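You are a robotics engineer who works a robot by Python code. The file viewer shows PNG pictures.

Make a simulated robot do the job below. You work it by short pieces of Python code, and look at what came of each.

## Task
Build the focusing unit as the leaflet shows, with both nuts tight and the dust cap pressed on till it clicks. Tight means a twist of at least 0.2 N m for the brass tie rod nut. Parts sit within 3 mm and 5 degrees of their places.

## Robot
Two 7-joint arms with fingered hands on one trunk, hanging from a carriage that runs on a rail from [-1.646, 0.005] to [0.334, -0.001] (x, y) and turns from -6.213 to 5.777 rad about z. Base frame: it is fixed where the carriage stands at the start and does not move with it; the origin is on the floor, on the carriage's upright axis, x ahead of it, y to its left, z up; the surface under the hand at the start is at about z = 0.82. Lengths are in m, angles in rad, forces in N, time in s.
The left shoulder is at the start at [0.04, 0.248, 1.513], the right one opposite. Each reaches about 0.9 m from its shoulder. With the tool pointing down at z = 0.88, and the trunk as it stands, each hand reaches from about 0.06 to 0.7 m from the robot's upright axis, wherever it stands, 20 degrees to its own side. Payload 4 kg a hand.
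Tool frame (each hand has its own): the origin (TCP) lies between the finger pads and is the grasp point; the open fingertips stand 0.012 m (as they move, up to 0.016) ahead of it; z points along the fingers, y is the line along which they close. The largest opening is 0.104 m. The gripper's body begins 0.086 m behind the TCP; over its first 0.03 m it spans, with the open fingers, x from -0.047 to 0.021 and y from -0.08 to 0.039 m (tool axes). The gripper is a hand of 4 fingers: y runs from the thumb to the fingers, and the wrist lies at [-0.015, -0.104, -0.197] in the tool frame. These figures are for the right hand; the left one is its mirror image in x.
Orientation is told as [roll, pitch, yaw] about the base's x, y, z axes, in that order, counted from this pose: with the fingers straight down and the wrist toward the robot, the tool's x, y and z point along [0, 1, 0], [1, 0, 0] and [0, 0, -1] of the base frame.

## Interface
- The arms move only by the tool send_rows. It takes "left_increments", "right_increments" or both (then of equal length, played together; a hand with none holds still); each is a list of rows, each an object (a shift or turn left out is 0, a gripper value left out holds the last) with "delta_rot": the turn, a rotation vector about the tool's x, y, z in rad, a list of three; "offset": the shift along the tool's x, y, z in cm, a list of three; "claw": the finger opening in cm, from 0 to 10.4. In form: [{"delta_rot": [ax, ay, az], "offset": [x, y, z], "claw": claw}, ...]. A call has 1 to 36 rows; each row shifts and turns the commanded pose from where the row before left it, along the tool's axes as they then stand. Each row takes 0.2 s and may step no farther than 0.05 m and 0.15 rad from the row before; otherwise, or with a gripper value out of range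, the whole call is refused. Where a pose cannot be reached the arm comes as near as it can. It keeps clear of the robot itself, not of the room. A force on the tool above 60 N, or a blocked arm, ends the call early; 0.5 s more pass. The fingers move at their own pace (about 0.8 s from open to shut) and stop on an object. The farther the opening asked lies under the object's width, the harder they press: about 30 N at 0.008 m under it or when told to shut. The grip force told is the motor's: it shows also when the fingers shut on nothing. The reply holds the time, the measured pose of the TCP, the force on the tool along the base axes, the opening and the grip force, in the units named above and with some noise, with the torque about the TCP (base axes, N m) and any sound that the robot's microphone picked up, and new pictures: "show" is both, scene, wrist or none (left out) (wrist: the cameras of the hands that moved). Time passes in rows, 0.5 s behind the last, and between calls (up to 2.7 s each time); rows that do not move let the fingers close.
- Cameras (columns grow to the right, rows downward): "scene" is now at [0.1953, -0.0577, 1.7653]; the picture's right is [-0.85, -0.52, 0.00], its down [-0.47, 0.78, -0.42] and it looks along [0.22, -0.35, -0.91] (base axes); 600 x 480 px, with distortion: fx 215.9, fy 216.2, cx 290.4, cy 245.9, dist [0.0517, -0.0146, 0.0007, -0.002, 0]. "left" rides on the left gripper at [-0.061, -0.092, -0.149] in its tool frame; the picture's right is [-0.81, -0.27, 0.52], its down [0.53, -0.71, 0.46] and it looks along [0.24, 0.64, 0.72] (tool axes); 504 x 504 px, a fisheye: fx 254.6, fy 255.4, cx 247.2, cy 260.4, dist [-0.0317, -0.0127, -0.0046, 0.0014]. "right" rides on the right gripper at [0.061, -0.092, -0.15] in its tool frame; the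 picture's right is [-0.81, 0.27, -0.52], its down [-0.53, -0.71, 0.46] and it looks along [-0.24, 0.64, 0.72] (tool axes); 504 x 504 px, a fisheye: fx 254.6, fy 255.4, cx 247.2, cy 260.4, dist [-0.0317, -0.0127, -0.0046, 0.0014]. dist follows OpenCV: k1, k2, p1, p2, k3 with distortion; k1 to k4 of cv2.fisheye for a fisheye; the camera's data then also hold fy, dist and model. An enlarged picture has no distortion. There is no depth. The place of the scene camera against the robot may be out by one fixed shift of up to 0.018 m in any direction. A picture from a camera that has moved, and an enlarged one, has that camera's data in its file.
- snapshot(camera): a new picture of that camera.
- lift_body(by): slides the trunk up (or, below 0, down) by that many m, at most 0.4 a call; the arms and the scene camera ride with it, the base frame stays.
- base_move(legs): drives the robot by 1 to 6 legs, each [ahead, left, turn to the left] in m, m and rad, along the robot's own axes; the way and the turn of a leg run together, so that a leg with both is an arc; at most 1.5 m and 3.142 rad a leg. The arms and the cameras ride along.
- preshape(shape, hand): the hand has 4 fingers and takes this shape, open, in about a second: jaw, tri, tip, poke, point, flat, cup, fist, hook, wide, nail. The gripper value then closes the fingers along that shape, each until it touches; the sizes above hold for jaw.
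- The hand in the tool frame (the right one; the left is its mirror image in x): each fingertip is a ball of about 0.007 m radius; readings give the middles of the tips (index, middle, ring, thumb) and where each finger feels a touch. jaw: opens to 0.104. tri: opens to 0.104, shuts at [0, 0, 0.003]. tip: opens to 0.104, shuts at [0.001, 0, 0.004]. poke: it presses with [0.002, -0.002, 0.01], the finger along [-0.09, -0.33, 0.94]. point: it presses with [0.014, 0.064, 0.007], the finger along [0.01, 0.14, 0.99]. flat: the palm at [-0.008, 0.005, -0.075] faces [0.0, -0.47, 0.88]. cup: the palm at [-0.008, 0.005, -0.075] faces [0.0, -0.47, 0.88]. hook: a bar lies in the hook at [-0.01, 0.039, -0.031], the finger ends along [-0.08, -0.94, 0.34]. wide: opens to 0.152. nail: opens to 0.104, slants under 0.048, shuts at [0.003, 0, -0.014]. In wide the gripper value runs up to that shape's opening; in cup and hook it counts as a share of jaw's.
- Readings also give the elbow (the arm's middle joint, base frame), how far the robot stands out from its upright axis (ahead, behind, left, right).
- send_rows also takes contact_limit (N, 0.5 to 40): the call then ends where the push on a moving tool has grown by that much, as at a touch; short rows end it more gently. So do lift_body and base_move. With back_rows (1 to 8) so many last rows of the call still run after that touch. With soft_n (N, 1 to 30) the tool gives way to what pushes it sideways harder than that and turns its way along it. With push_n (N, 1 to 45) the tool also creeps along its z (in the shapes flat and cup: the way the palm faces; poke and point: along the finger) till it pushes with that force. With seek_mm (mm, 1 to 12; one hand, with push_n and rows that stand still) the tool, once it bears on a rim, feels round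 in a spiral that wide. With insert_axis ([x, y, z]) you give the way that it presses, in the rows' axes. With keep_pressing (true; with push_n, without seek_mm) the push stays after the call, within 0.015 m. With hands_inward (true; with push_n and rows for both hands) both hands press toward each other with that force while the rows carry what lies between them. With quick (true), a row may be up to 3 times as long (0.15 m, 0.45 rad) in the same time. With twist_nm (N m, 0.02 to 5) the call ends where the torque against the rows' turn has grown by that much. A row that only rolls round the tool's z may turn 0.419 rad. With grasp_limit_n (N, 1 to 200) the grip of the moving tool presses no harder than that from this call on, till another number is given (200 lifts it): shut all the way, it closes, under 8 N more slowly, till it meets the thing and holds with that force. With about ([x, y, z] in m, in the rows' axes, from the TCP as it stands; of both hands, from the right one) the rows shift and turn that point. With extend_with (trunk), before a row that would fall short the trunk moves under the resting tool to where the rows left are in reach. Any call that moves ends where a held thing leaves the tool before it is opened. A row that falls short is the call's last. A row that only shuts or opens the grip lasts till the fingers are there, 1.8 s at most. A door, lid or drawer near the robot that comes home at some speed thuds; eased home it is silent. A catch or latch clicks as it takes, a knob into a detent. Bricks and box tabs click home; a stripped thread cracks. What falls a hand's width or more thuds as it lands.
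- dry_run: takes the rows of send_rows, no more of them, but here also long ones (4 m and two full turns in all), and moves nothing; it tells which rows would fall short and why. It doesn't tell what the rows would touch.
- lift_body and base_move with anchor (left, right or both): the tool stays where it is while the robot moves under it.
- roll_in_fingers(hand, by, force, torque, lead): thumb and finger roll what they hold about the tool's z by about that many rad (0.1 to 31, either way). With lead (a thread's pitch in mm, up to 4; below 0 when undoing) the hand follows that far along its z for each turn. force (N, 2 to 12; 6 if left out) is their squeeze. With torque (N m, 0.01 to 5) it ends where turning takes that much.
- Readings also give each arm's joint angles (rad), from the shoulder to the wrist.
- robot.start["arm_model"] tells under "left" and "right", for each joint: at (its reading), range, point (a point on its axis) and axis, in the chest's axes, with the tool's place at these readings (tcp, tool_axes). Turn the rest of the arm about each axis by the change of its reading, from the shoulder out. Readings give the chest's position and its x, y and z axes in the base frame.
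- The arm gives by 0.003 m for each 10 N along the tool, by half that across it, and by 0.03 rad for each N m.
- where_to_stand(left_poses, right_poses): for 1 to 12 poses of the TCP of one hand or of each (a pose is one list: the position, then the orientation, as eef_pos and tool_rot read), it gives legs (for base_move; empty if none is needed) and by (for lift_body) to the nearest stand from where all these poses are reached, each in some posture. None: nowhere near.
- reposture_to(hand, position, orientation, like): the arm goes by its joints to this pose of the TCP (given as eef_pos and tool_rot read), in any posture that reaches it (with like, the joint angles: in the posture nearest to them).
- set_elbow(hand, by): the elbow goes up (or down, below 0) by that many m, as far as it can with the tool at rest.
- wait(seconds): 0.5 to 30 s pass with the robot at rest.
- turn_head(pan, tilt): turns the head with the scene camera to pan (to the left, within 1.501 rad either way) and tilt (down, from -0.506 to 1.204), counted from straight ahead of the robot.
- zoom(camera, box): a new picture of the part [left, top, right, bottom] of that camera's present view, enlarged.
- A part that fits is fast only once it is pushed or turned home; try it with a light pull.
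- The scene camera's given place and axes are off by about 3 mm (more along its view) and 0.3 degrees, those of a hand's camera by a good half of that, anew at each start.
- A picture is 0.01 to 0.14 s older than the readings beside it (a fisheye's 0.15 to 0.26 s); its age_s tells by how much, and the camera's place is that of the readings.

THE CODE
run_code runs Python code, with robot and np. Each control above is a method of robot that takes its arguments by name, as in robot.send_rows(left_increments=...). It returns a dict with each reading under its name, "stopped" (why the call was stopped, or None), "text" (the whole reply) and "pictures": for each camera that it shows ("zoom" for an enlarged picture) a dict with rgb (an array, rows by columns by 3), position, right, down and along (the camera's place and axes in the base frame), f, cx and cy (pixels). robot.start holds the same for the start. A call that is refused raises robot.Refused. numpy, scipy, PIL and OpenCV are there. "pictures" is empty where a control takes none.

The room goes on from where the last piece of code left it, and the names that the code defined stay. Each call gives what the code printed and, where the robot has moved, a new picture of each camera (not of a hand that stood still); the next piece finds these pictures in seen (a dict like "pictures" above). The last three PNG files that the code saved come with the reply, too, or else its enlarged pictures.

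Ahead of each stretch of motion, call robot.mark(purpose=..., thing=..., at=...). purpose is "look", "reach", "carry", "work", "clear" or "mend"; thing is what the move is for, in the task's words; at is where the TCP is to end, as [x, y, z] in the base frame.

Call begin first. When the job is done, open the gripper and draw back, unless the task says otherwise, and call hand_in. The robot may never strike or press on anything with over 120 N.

Request:
begin()

```text
The code runs in /workdir/runs/start0.
time_s: 0.0
left_eef_pos: [0.4515, -0.0802, 1.1703]
left_tool_rot: [0.001, 0.0, 0.0]
left_force: [0.3, -0.8, -0.2]
left_torque: [-0.03, 0.01, 0.01]
left_width: 0.1034
left_gripper_force: 0.0
left_shape: jaw
left_fingertips: [[-0.0059, 0.0585, 0.0029], [0.0111, 0.0594, 0.0042], [0.028, 0.0598, 0.0002], [0.0003, -0.0587, 0.0021]]
left_joint angles: [0.665, 0.113, -1.157, 1.822, 0.063, -1.724, 1.168]
left_elbow: [0.2534, 0.2566, 1.2648]
right_eef_pos: [0.279, -0.3663, 1.1148]
right_tool_rot: [0.001, 0.0, -0.001]
right_force: [-0.5, 0.2, 0.3]
right_torque: [-0.02, -0.01, -0.02]
right_width: 0.1037
right_gripper_force: 0.1
right_shape: jaw
right_fingertips: [[0.006, 0.0586, 0.0031], [-0.0107, 0.0588, 0.004], [-0.0276, 0.0586, 0.0008], [-0.0005, -0.0585, 0.0012]]
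right_joint angles: [-0.897, 0.34, 0.456, 2.492, 0.552, -1.026, 0.017]
right_elbow: [-0.1761, -0.3702, 1.3032]
trunk travel left (down, up): [-0.635, 0.128]
robot x, y, heading: [-0.0002, 0.0008, 0.0]
stands out: [0.529, 0.245, 0.326, 0.445]
chest position: [-0.0007, 0.0014, 1.5141]
chest axes: [[1.0, 0.0, 0.0], [0.0, 1.0, 0.0], [0.0, 0.0, 1.0]]
head pan, tilt: [-1.023, 1.141]
at 0 s; pictures: scene, right, left
```

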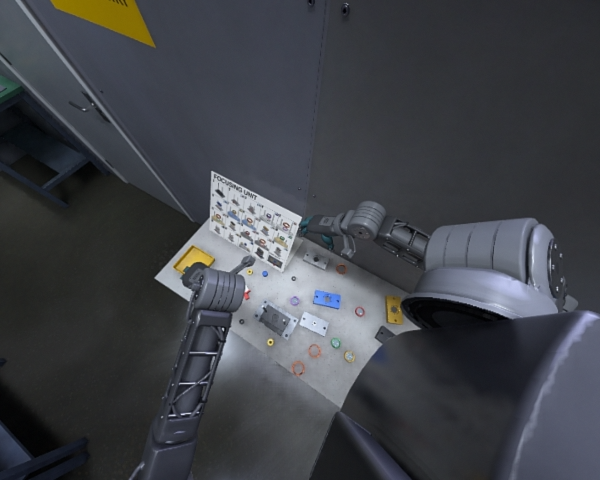

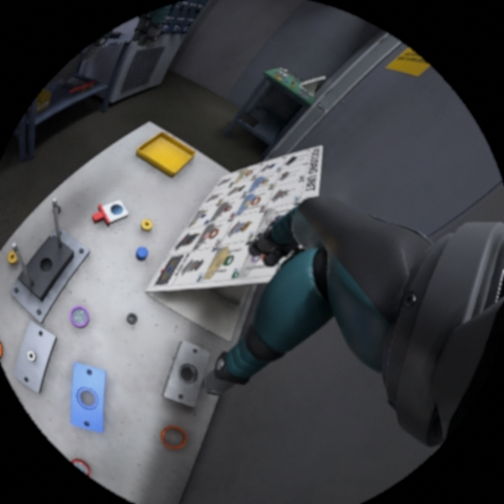

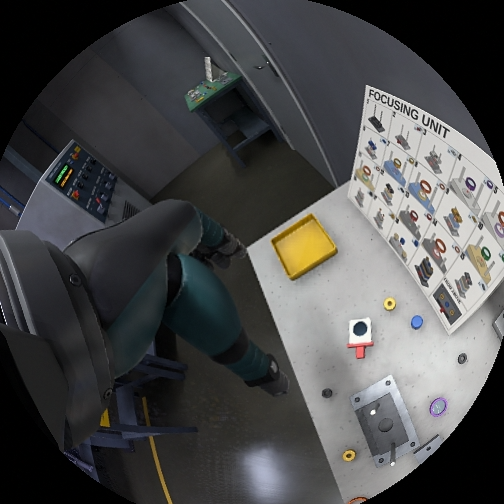

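```python
import numpy as np, cv2
from PIL import Image
print(robot.start.keys())
for k,v in robot.start['pictures'].items():
    print(k,{a:b for a,b in v.items() if a!='rgb'})
print(robot.start['arm_model'])
def save(p,name):
    Image.fromarray(np.asarray(p['rgb']).astype(np.uint8)).save(name)
r=robot.zoom(camera='scene',box=[200,165,310,275]); print(r['text']); save(r['pictures']['zoom'],'a.png')
print({a:b for a,b in r['pictures']['zoom'].items() if a!='rgb'})
r=robot.zoom(camera='left',box=[340,80,504,340]); save(r['pictures']['zoom'],'b.png')
r=robot.zoom(camera='scene',box=[230,240,410,390]); save(r['pictures']['zoom'],'c.png')
```

```text
dict_keys(['stopped', 'text', 'time_s', 'left_eef_pos', 'left_tool_rot', 'left_force', 'left_torque', 'left_width', 'left_gripper_force', 'left_shape', 'left_fingertips', 'left_joint angles', 'left_elbow', 'right_eef_pos', 'right_tool_rot', 'right_force', 'right_torque', 'right_width', 'right_gripper_force', 'right_shape', 'right_fingertips', 'right_joint angles', 'right_elbow', 'trunk travel left (down, up)', 'robot x, y, heading', 'stands out', 'chest position', 'chest axes', 'head pan, tilt', 'pictures', 'arm_model'])
scene {'position': array([ 0.1953, -0.0577,  1.7653]), 'right': array([-0.8534, -0.5213,  0.    ]), 'down': array([-0.4741,  0.7761, -0.4159]), 'along': array([ 0.2168, -0.3549, -0.9094]), 'f': 215.9, 'cx': 290.4, 'cy': 245.9, 'fy': 216.2, 'dist': array([ 0.0517, -0.0146,  0.0007, -0.002 ,  0.    ]), 'model': 'radial', 'age_s': 0.051}
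right {'position': array([ 0.1859, -0.3063,  1.2654]), 'right': array([ 0.2758, -0.8112,  0.5155]), 'down': array([-0.7136, -0.5321, -0.4556]), 'along': array([ 0.644 , -0.2421, -0.7257]), 'f': 254.6, 'cx': 247.2, 'cy': 260.4, 'fy': 255.4, 'dist': array([-0.0317, -0.0127, -0.0046,  0.0014]), 'model': 'fisheye', 'age_s': 0.179}
left {'position': array([ 0.359 , -0.1414,  1.3207]), 'right': array([-0.2744, -0.8105, -0.5174]), 'down': array([-0.7138,  0.5323, -0.4552]), 'along': array([ 0.6444,  0.2444, -0.7246]), 'f': 254.6, 'cx': 247.2, 'cy': 260.4, 'fy': 255.4, 'dist': array([-0.0317, -0.0127, -0.0046,  0.0014]), 'model': 'fisheye', 'age_s': 0.185}
{'left': {'at': [0.66445, 0.11414, -1.15646, 1.82143, 0.0637, -1.72421, 1.16832], 'range': [[-1.15192, 2.96706], [-0.40143, 2.56563], [-2.56563, 2.56563], [0.03491, 2.51327], [-2.86234, 2.86234], [-2.00713, 2.00713], [-3.00197, 3.00197]], 'point': [[0.04, 0.1765, 0.0], [0.04, 0.2483, 0.0], [0.0996, 0.2594, -0.0761], [0.2505, 0.2572, -0.2487], [0.2961, 0.1514, -0.2308], [0.3481, -0.0659, -0.1459], [0.3812, -0.0659, -0.1898]], 'axis': [[0.0, -1.0, 0.0], [0.7872, 0.0, 0.6166], [-0.6126, -0.1138, 0.7821], [-0.6924, -0.3999, -0.6005], [-0.2173, 0.9093, -0.3549], [-0.7348, -0.3918, -0.5537], [-0.6018, -0.0001, 0.7986]], 'slides': [False, False, False, False, False, False, False], 'tcp': [0.4525, -0.0809, -0.3432], 'tool_axes': [[-0.0001, 1.0, 0.0], [1.0, 0.0001, 0.0], [0.0, 0.0, -1.0]]}, 'right': {'at': [-0.8971, 0.33982, 0.45536, 2.49303, 0.55117, -1.02556, 0.01815], 'range': [[-1.15192, 2.96706], [-0.40143, 2.56563], [-2.56563, 2.56563], [0.03491, 2.51327], [-2.86234, 2.86234], [-2.00713, 2.00713], [-3.00197, 3.00197]], 'point': [[0.04, -0.1765, 0.0], [0.04, -0.2483, 0.0], [-0.0317, -0.2807, -0.0572], [-0.1783, -0.3692, -0.2096],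 [-0.0636, -0.3838, -0.2243], [0.1742, -0.3802, -0.2003], [0.2073, -0.3802, -0.2443]], 'axis': [[0.0, -1.0, 0.0], [-0.6239, 0.0, 0.7815], [-0.7368, -0.3333, -0.5882], [-0.0405, -0.8468, 0.5304], [0.9949, 0.0151, 0.1001], [0.0141, -0.9998, 0.0111], [0.6017, -0.0004, -0.7988]], 'slides': [False, False, False, False, False, False, False], 'tcp': [0.2787, -0.3653, -0.3976], 'tool_axes': [[0.0005, 1.0, -0.0002], [1.0, -0.0005, -0.0002], [-0.0002, -0.0002, -1.0]]}}
4.38 times; it has an f, cx and cy of its own
{'position': array([ 0.1953, -0.0577,  1.7653]), 'right': array([-0.8534, -0.5213,  0.    ]), 'down': array([-0.4741,  0.7761, -0.4159]), 'along': array([ 0.2168, -0.3549, -0.9094]), 'f': 945.0, 'cx': 452.6, 'cy': 351.6, 'age_s': 0.051}
at 0 s; pictures: a.png, b.png, c.png
```

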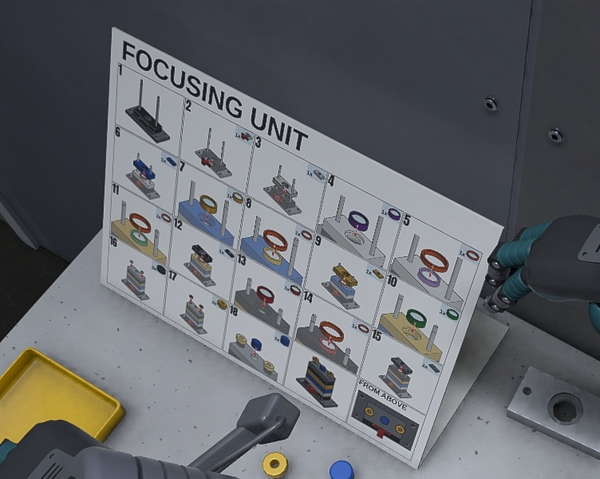

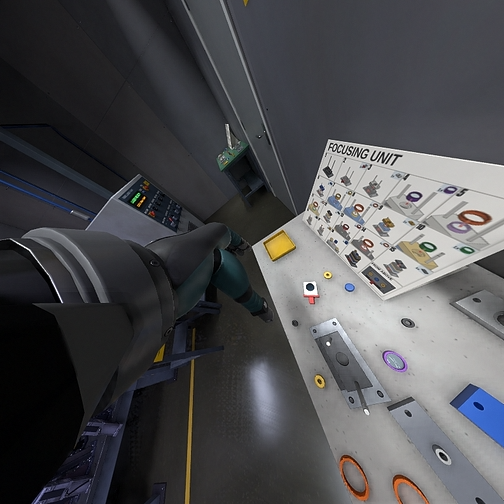

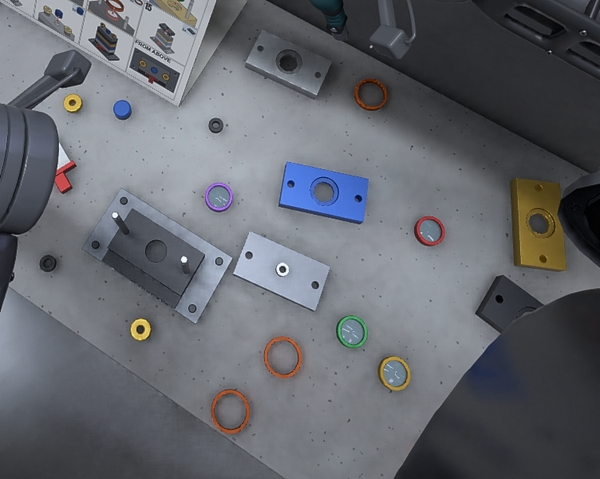

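```python
def zoom(cam,box,name=None,up=1):
    r=robot.zoom(camera=cam,box=box); p=r['pictures']['zoom']
    if name:
        im=Image.fromarray(np.asarray(p['rgb']).astype(np.uint8))
        if up!=1: im=im.resize((int(im.width*up),int(im.height*up)),Image.LANCZOS)
        im.save(name)
    print(r['text'])
    return p
p=zoom('scene',[205,178,265,238],'a.png',2)
p=zoom('scene',[245,195,305,255],'b.png',2)
p=zoom('scene',[230,220,290,275],'c.png',2)
```

```text
8.03 times; it has an f, cx and cy of its own
8.01 times; it has an f, cx and cy of its own
8.72 times; it has an f, cx and cy of its own
at 0 s; pictures: a.png, b.png, c.png
```

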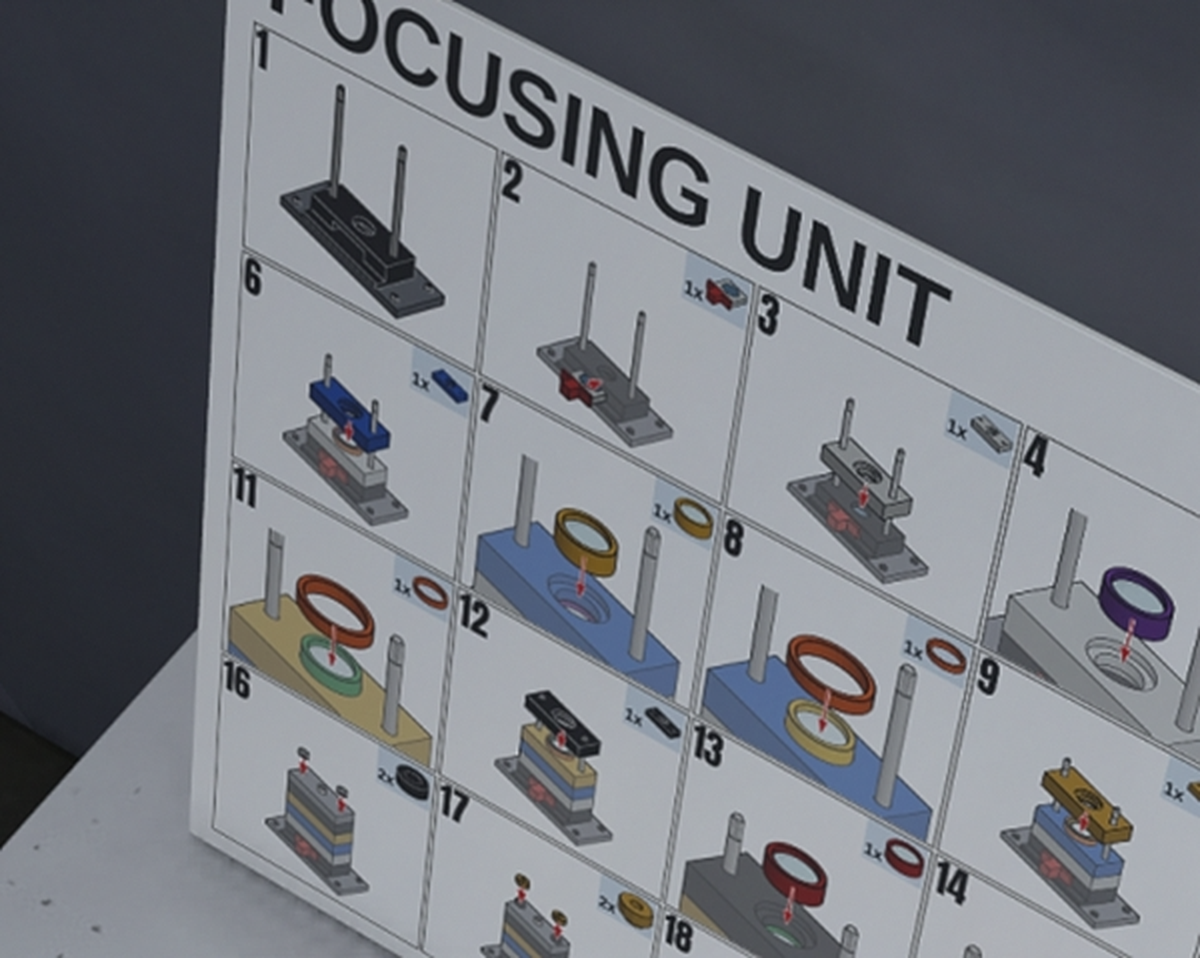

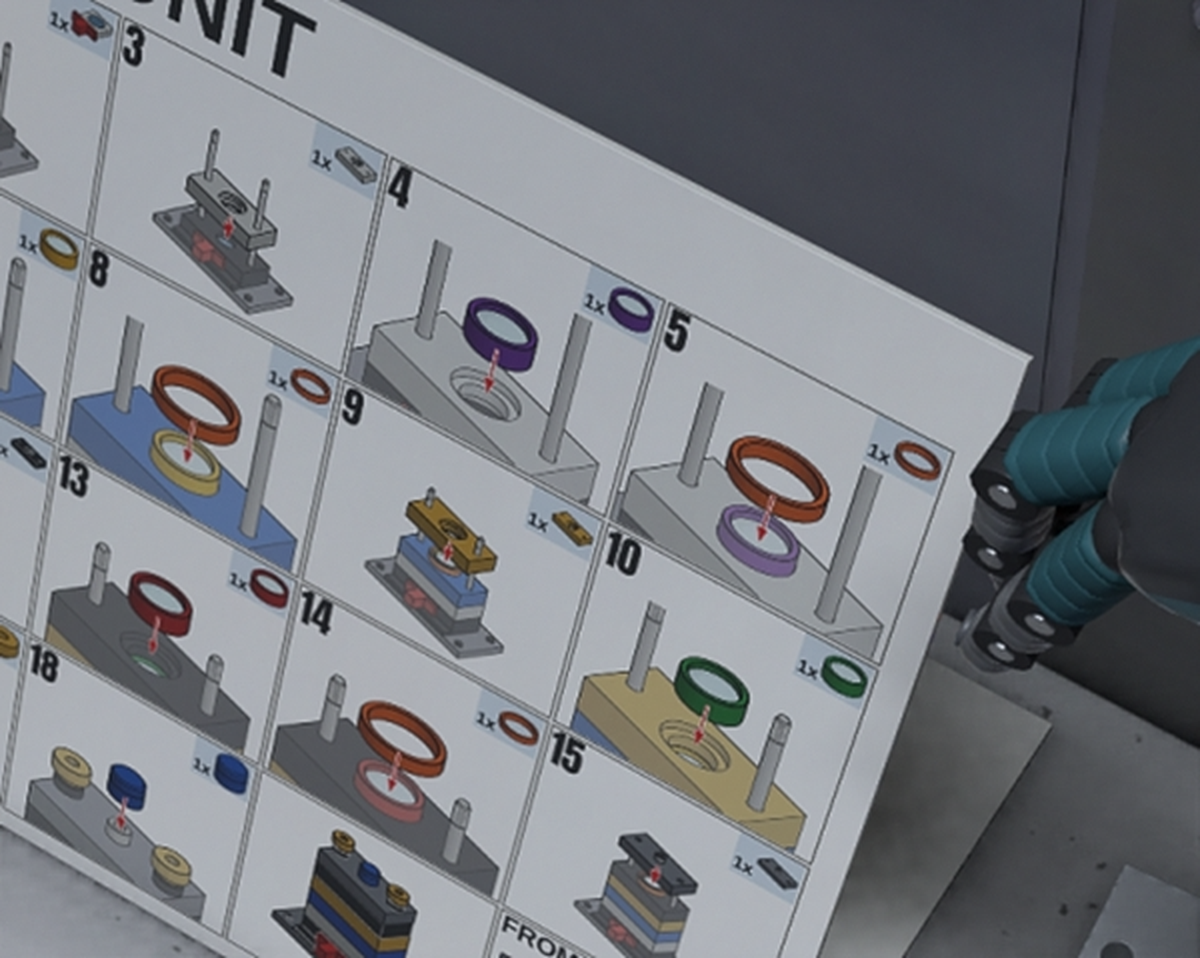

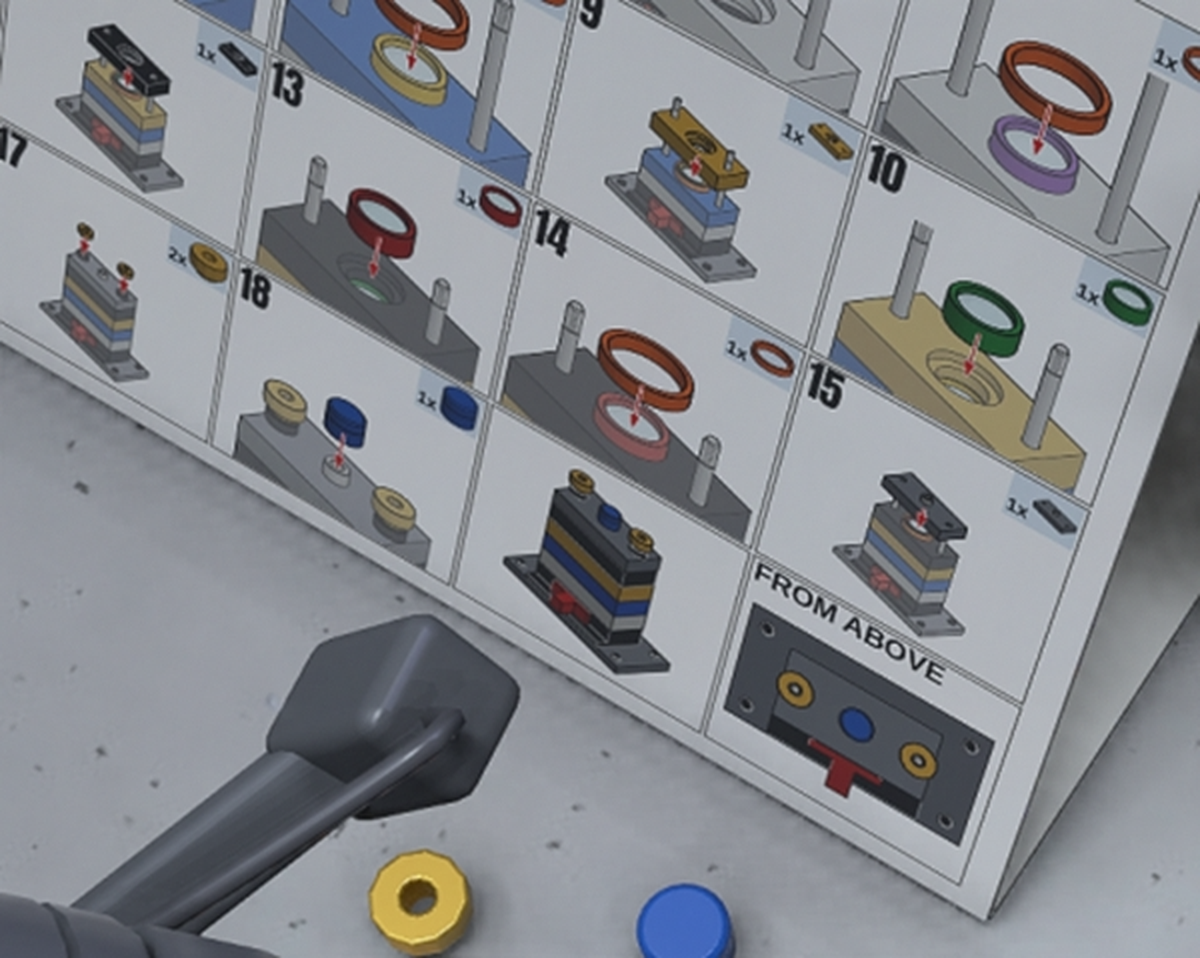

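```python
p=zoom('left',[360,100,420,160],'a.png',2)
print({a:b for a,b in p.items() if a!='rgb'})
p=zoom('scene',[222,188,252,218],'b.png',2)
p=zoom('left',[335,300,445,480],'c.png',2)
```

```text
3.59 times; it has an f, cx and cy of its own
{'position': array([ 0.359 , -0.1414,  1.3207]), 'right': array([-0.2744, -0.8105, -0.5174]), 'down': array([-0.7138,  0.5323, -0.4552]), 'along': array([ 0.6444,  0.2444, -0.7246]), 'f': 914.2, 'cx': -468.5, 'cy': 909.3, 'age_s': 0.185}
15.35 times; it has an f, cx and cy of its own
1.00 times; it has an f, cx and cy of its own
at 0 s; pictures: a.png, b.png, c.png
```

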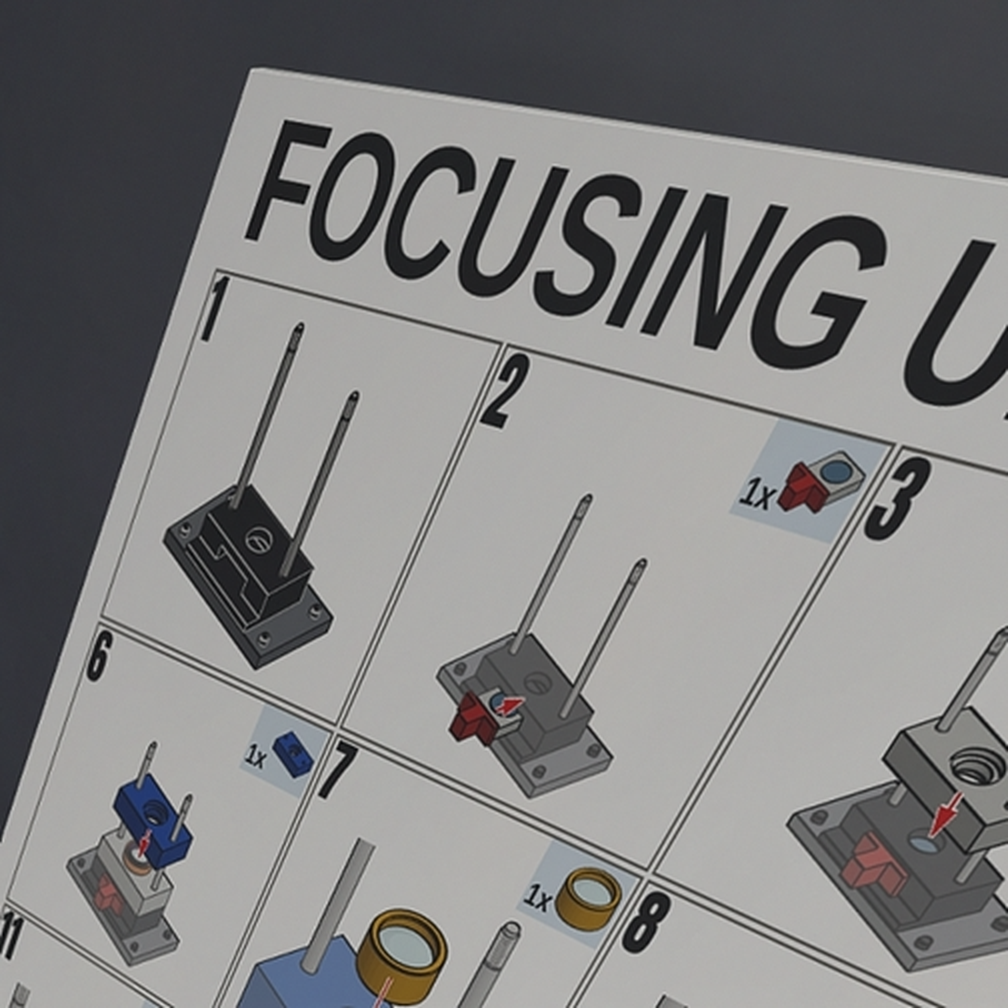

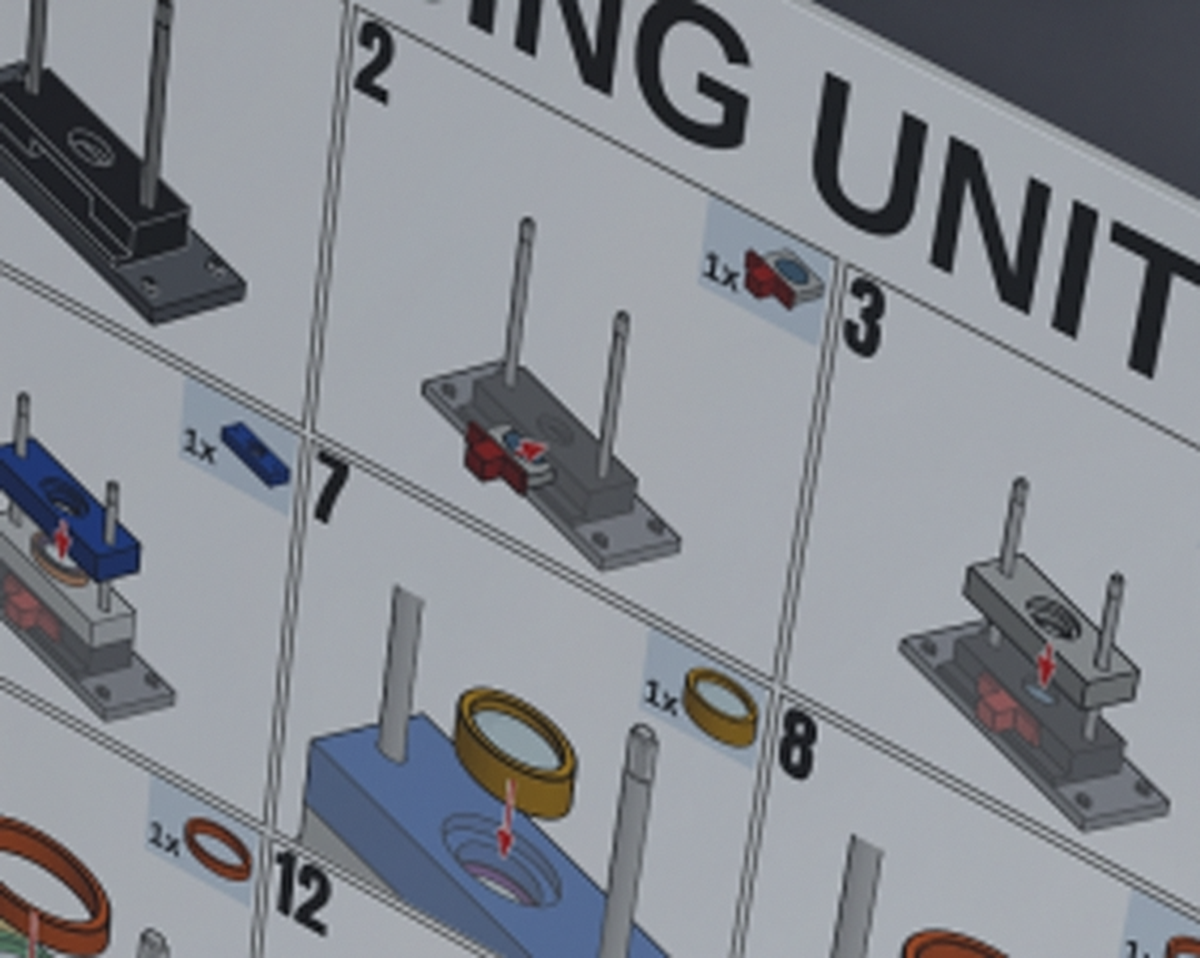

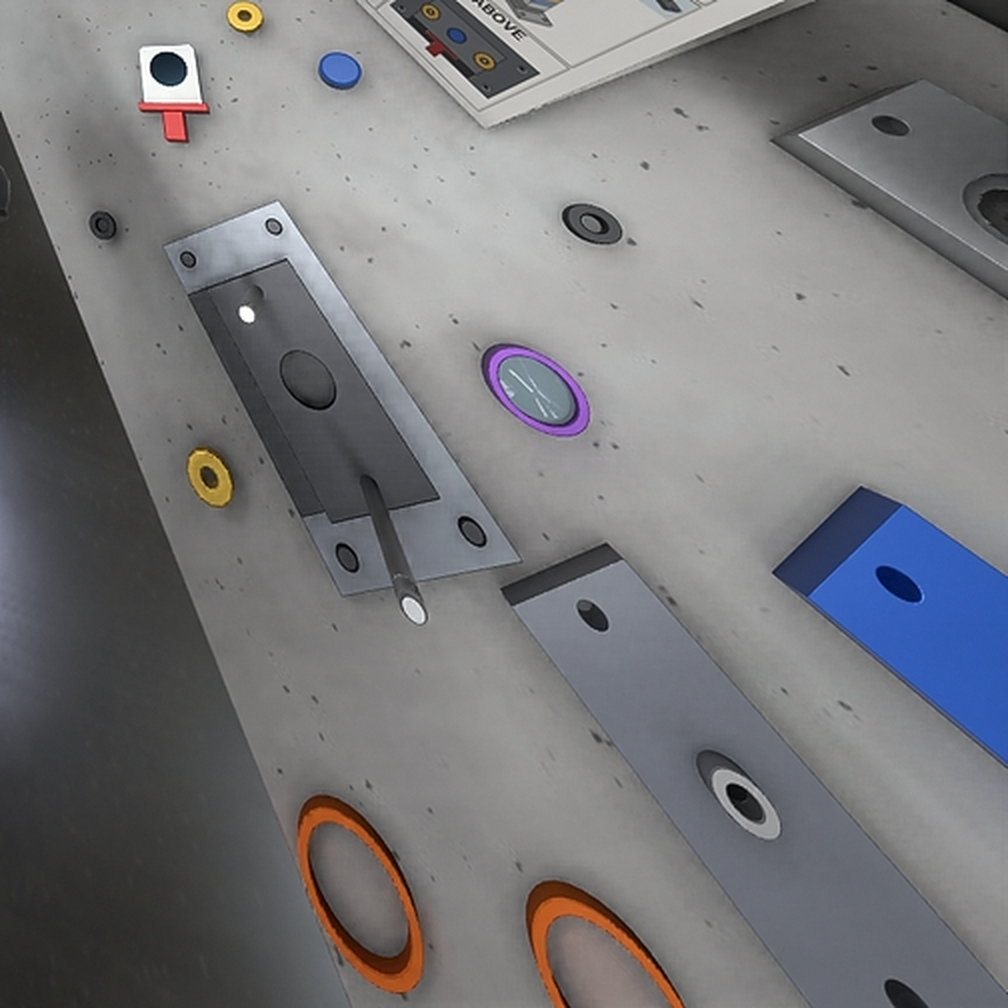

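```python
lib = r'''
import numpy as np, cv2
from PIL import Image, ImageDraw
from scipy.spatial.transform import Rotation as Rot
def camR(p):
    R=np.array([p['right'],p['down'],p['along']],float)
    U,_,Vt=np.linalg.svd(R); return U@Vt
def proj(p,X):
    X=np.asarray(X,float); sh=X.shape[:-1]
    c=(X.reshape(-1,3)-np.asarray(p['position']))@camR(p).T
    f=p['f']; fy=p.get('fy',f); m=p.get('model',None)
    if m=='fisheye':
        r=np.hypot(c[:,0],c[:,1]); th=np.arctan2(r,c[:,2]); k=p['dist']
        td=th*(1+k[0]*th**2+k[1]*th**4+k[2]*th**6+k[3]*th**8)
        s=td/np.maximum(r,1e-12); x=c[:,0]*s; y=c[:,1]*s
    else:
        z=np.where(c[:,2]>1e-6,c[:,2],np.nan)
        x=c[:,0]/z; y=c[:,1]/z
        if m=='radial':
            k1,k2,p1,p2,k3=p['dist']; r2=x*x+y*y; g=1+k1*r2+k2*r2**2+k3*r2**3
            x,y=x*g+2*p1*x*y+p2*(r2+2*x*x), y*g+p1*(r2+2*y*y)+2*p2*x*y
    return np.stack([f*x+p['cx'],fy*y+p['cy']],-1).reshape(sh+(2,))
def ray(p,u,v):
    f=p['f']; fy=p.get('fy',f); m=p.get('model',None)
    x=(u-p['cx'])/f; y=(v-p['cy'])/fy
    if m=='fisheye':
        td=np.hypot(x,y); th=td; k=p['dist']
        for i in range(30): th=td/(1+k[0]*th**2+k[1]*th**4+k[2]*th**6+k[3]*th**8)
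        d=np.array([x/max(td,1e-12)*np.sin(th),y/max(td,1e-12)*np.sin(th),np.cos(th)])
    else:
        if m=='radial':
            k1,k2,p1,p2,k3=p['dist']; x0,y0=x,y
            for i in range(30):
                r2=x*x+y*y; g=1+k1*r2+k2*r2**2+k3*r2**3
                x,y=(x0-2*p1*x*y-p2*(r2+2*x*x))/g,(y0-p1*(r2+2*y*y)-2*p2*x*y)/g
        d=np.array([x,y,1.])
    d=camR(p).T@d; return d/np.linalg.norm(d)
def hit(p,u,v,z):
    d=ray(p,u,v); o=np.asarray(p['position']); return o+d*(z-o[2])/d[2]
def tri(obs):
    A=np.zeros((3,3)); b=np.zeros(3)
    for p,u,v in obs:
        d=ray(p,u,v); M=np.eye(3)-np.outer(d,d); A+=M; b+=M@np.asarray(p['position'])
    X=np.linalg.solve(A,b)
    return X,[float(np.linalg.norm(np.cross(X-np.asarray(p['position']),ray(p,u,v)))) for p,u,v in obs]
def savei(a,name,up=1):
    im=Image.fromarray(np.asarray(a).astype(np.uint8))
    if up!=1: im=im.resize((int(im.width*up),int(im.height*up)),Image.LANCZOS)
    im.save(name)
def warp(p,G):
    uv=proj(p,G).astype(np.float32); uv=np.nan_to_num(uv,nan=-10)
    im=np.asarray(p['rgb']).astype(np.uint8); h,w=im.shape[:2]
    ok=(uv[...,0]>=0)&(uv[...,0]<=w-1)&(uv[...,1]>=0)&(uv[...,1]<=h-1)
    return cv2.remap(im,uv[...,0],uv[...,1],cv2.INTER_CUBIC),ok
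def grid(x0,x1,y0,y1,z,res):
    # picture: +x to the right, +y up
    xs=np.arange(x0,x1,res); ys=np.arange(y1,y0,-res)
    X,Y=np.meshgrid(xs,ys); return np.stack([X,Y,np.full_like(X,z)],-1)
def ticks(img,x0,x1,y0,y1,res,step,full=False):
    img=np.ascontiguousarray(img.copy()); h,w=img.shape[:2]
    for x in np.arange(np.ceil(x0/step)*step,x1,step):
        u=int(round((x-x0)/res)); cv2.line(img,(u,0),(u,h if full else 8),(0,255,0),1); cv2.putText(img,'%.0f'%(x*1000),(u+2,20),0,0.4,(255,255,0),1)
    for y in np.arange(np.ceil(y0/step)*step,y1,step):
        v=int(round((y1-y)/res)); cv2.line(img,(0,v),(w if full else 8,v),(0,255,0),1); cv2.putText(img,'%.0f'%(y*1000),(10,v+4),0,0.4,(255,255,0),1)
    return img
'''
open('lib.py','w').write(lib); exec(lib)
S0=robot.start['pictures']
def zoomq(cam,box):
    return robot.zoom(camera=cam,box=[float(b) for b in box])['pictures']['zoom']
tiles=[]
for u in range(150,420,70):
    for v in range(230,420,58):
        tiles.append(zoomq('scene',[u,v,u+88,v+70]))
def mosaic(tiles,x0,x1,y0,y1,z,res):
    G=grid(x0,x1,y0,y1,z,res); out=np.zeros(G.shape,np.uint8)
    for t in tiles:
        w,ok=warp(t,G); out[ok]=w[ok]
    return out
b=(-0.15,0.95,-0.55,0.1)
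savei(ticks(mosaic(tiles,*b,0.82,0.0008),*b,0.0008,0.05),'a.png')
```

```text
at 0 s; pictures: a.png
```

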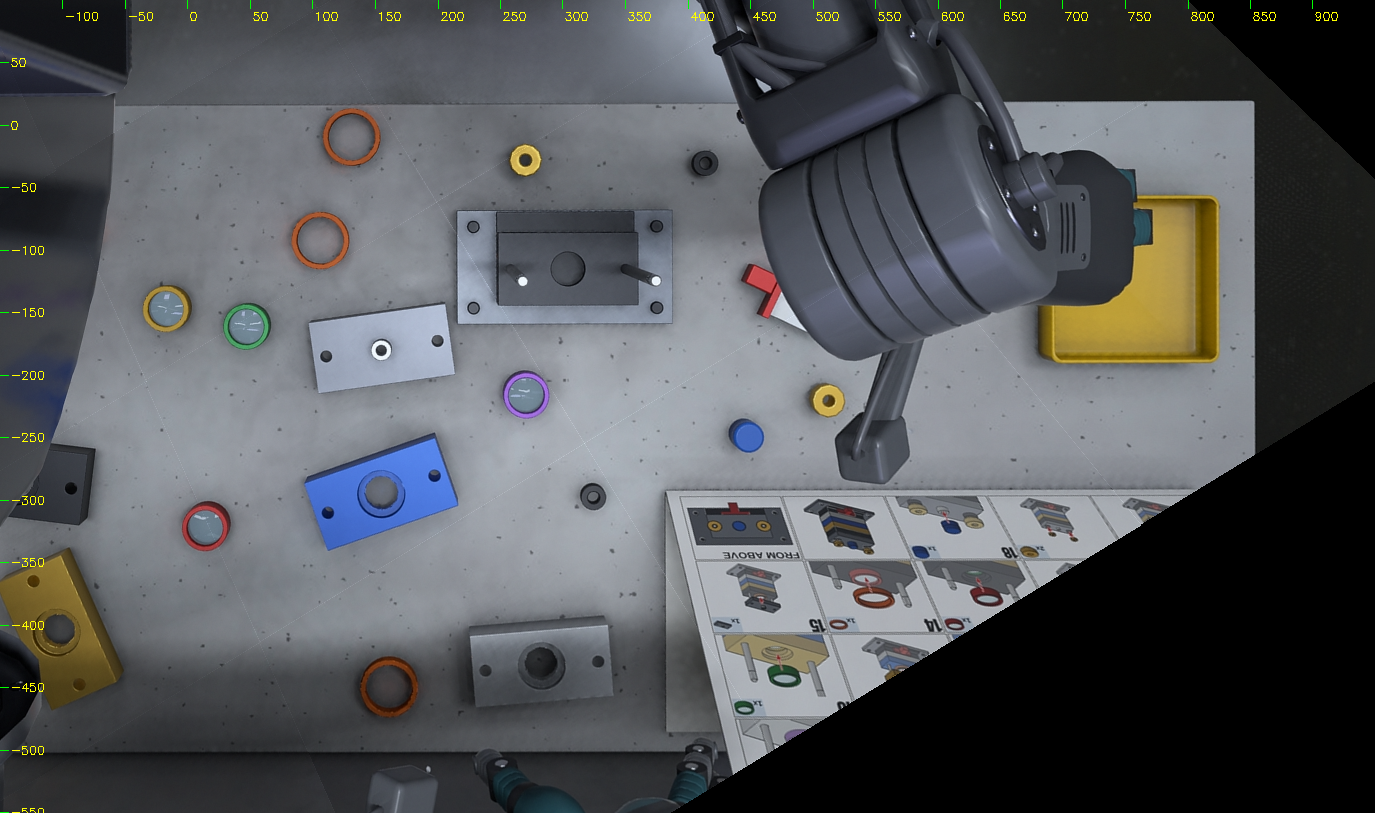

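```python
def zoom_at(cam,P,X,half):
    # zoom on the world point X, P = an unzoomed picture of cam at its present pose
    X=np.asarray(X,float)
    pts=np.array([X+half*np.array(d) for d in [(1,0,0),(-1,0,0),(0,1,0),(0,-1,0),(0,0,1),(0,0,-1)]])
    uv=proj(P,pts); c=proj(P,X); h=np.abs(uv-c).max()
    H,W=np.asarray(P['rgb']).shape[:2]
    box=[max(0,c[0]-h),max(0,c[1]-h),min(W,c[0]+h),min(H,c[1]+h)]
    return zoomq(cam,box)
zs=zoom_at('scene',S0['scene'],[0.30,-0.113,0.86],0.13)
zl=zoom_at('left',S0['left'],[0.30,-0.113,0.88],0.09)
zr=zoom_at('right',S0['right'],[0.30,-0.113,0.88],0.10)
savei(zs['rgb'],'a.png',2);savei(zl['rgb'],'b.png',2);savei(zr['rgb'],'c.png',2)
print(zs['f'],zl['f'],zr['f'])
```

```text
1668.0 289.1 504.7
at 0 s; pictures: a.png, b.png, c.png
```

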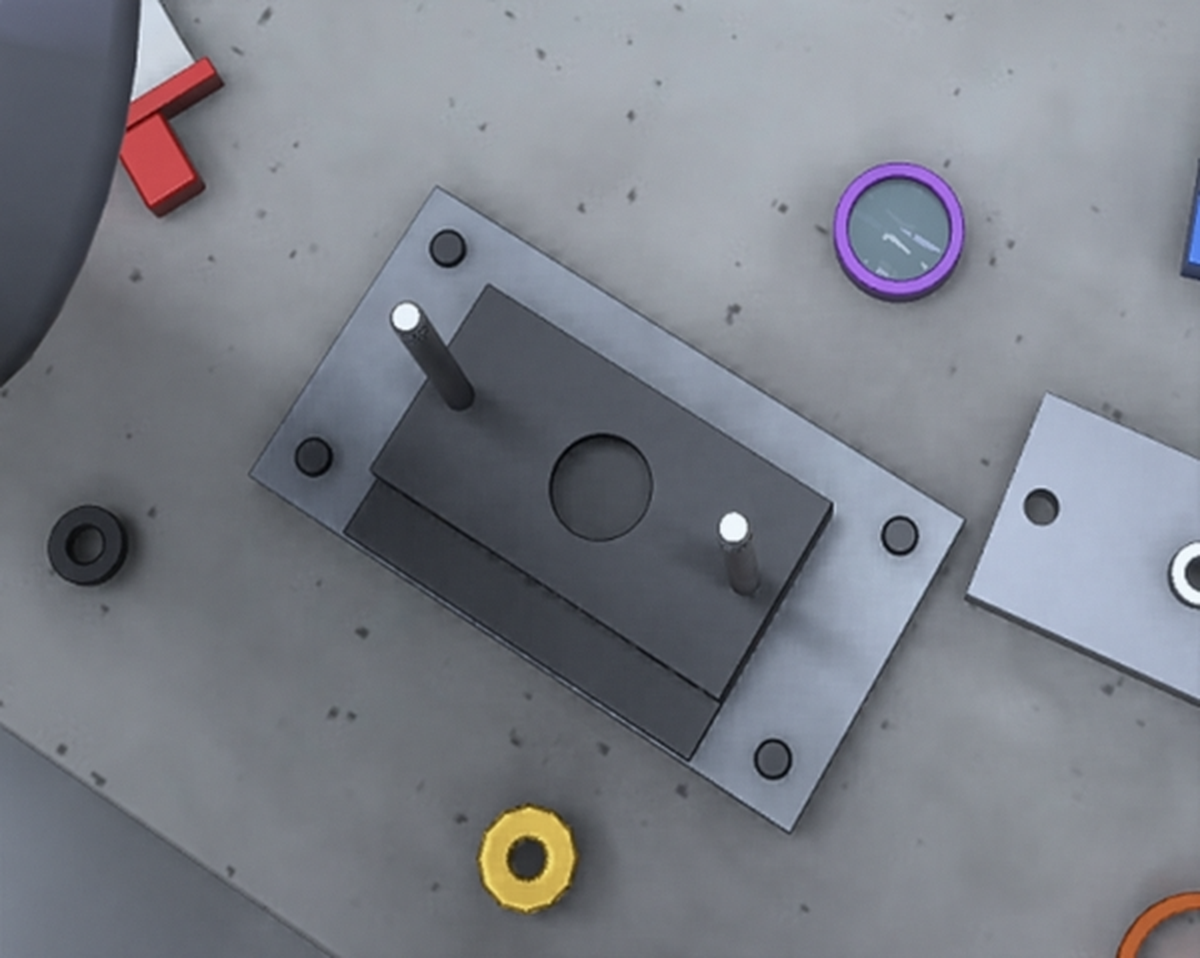

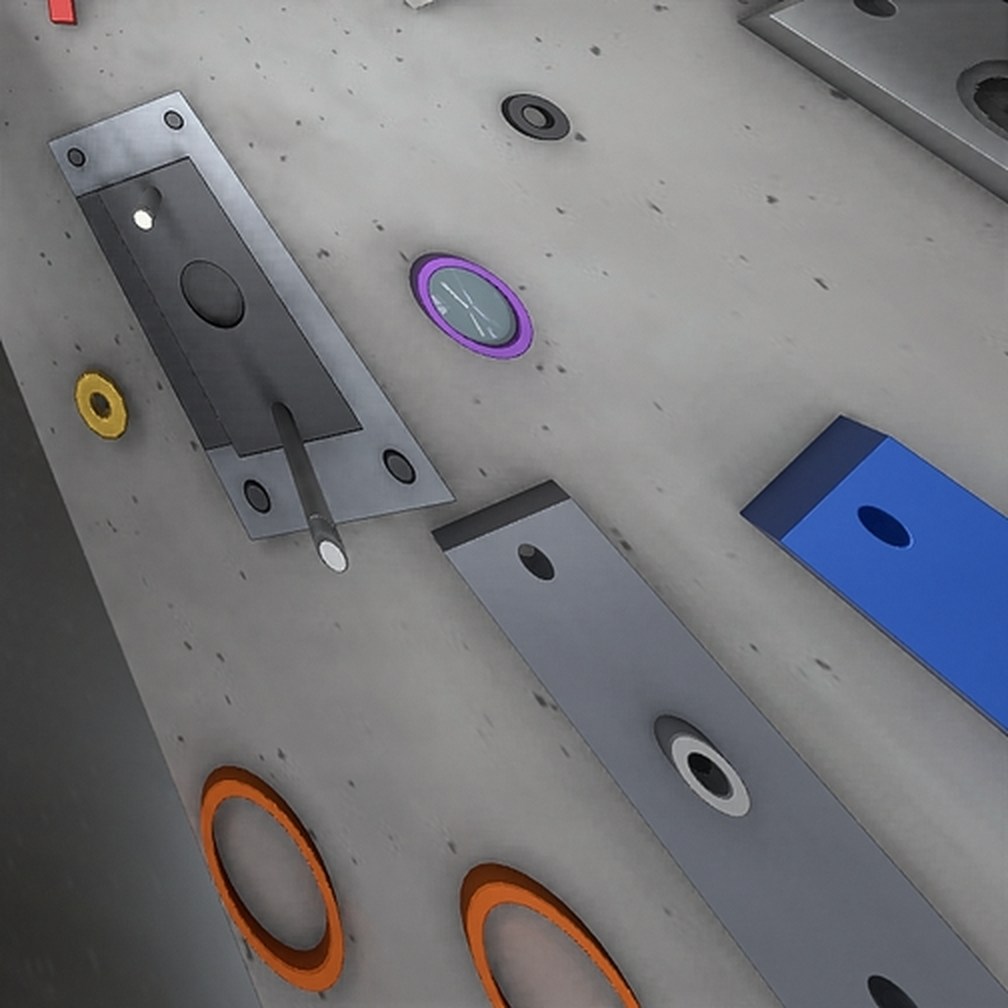

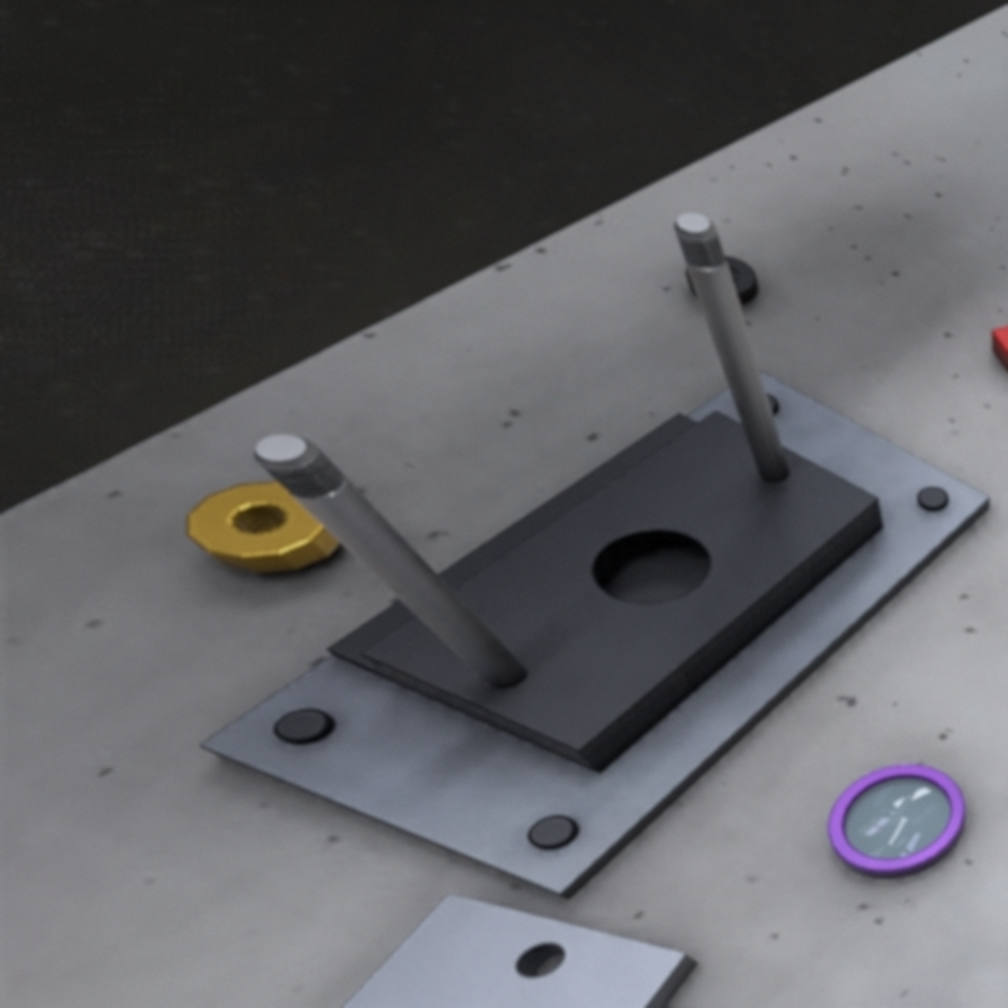

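```python
def U(p,u,v,up=2): return (p,(u+.5)/up-.5,(v+.5)/up-.5)
pts={
'rodA_top(+x)':[(405,316),(143,218),(693,223)],
'rodB_top(-x)':[(733,527),(333,556),(281,449)],
'hole':[(601,487),(212,293),(652,567)],
'blk_-x-y':[(831,503),(362,429),(584,752)],
'blk_+x-y':[(489,285),(190,157),(877,498)],
'scr_+x-y':[(447,247),(173,120),(932,496)],
'scr_-x-y':[(900,535),(399,467),(551,831)],
'scr_-x+y':[(773,759),(257,496),(301,725)],
'bp_-x-y':[(963,520),(455,499),(564,892)],
'bp_-x+y':[(790,831),(251,539),(202,745)],
'purple':[(899,228),(474,307),(897,818)],
'nut1':[(527,857),(101,405),(259,518)],
'tophole':[(1041,507),(536,562),(541,960)],
}
for k,(a,b,c) in pts.items():
    X,e=tri([U(zl,*b),U(zr,*c)])
    h=hit(*U(zs,*a),X[2])
    print(k,np.round(X*1000,1),np.round(np.array(e)*1000,1),'scene',np.round(h*1000,1)[:2],np.round((h-X)*1000,1)[:2])
```

```text
rodA_top(+x) [ 338.3 -110.   978.4] [1.2 1.2] scene [ 344.6 -113.2] [ 6.3 -3.1]
rodB_top(-x) [ 249.5 -109.4  977.6] [1.4 1.4] scene [ 255.7 -113.5] [ 6.2 -4.1]
hole [ 294.  -109.8  850. ] [1. 1.] scene [ 300.3 -112.9] [ 6.3 -3.1]
blk_-x-y [ 240.  -137.5  848.3] [2.1 2.1] scene [ 246.8 -141.1] [ 6.8 -3.6]
blk_+x-y [ 347.6 -138.4  852. ] [0.8 0.8] scene [ 353.9 -140.5] [ 6.3 -2.2]
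scr_+x-y [ 366.3 -142.1  831.5] [1.3 1.3] scene [ 373.1 -144.9] [ 6.8 -2.8]
scr_-x-y [ 221.5 -141.3  829.1] [1.2 1.2] scene [ 228.  -145.5] [ 6.4 -4.2]
scr_-x+y [221.8 -77.  829. ] [0.8 0.8] scene [227.7 -80.9] [ 5.9 -3.9]
bp_-x-y [ 209.1 -154.4  824.9] [1.8 1.8] scene [ 215.6 -158. ] [ 6.5 -3.5]
bp_-x+y [209.1 -64.3 825.2] [1.1 1.1] scene [215.  -68.6] [ 5.8 -4.3]
purple [ 262.  -211.   830.4] [1.5 1.5] scene [ 269.6 -214.4] [ 7.6 -3.3]
nut1 [263.4 -25.2 832.3] [0.7 0.7] scene [269.1 -28.2] [ 5.7 -3. ]
tophole [ 192.7 -166.6  833.4] [1.5 1.5] scene [ 199.4 -170.7] [ 6.7 -4.1]
at 0 s; pictures: none, as the robot has not moved
```

```python
import time
z1=zoom_at('right',S0['right'],[0.22,-0.40,0.83],0.12); savei(z1['rgb'],'a.png',2)
z2=zoom_at('left',S0['left'],[0.25,-0.40,0.83],0.10) if proj(S0['left'],[0.25,-0.40,0.83])[0]<500 else None
print(proj(S0['left'],[0.25,-0.40,0.83]))
savei(S0['scene']['rgb'],'b.png',2)
savei(S0['right']['rgb'],'c.png',2)
```

```text
[508.48976354 347.26819249]
at 0 s; pictures: a.png, b.png, c.png
```

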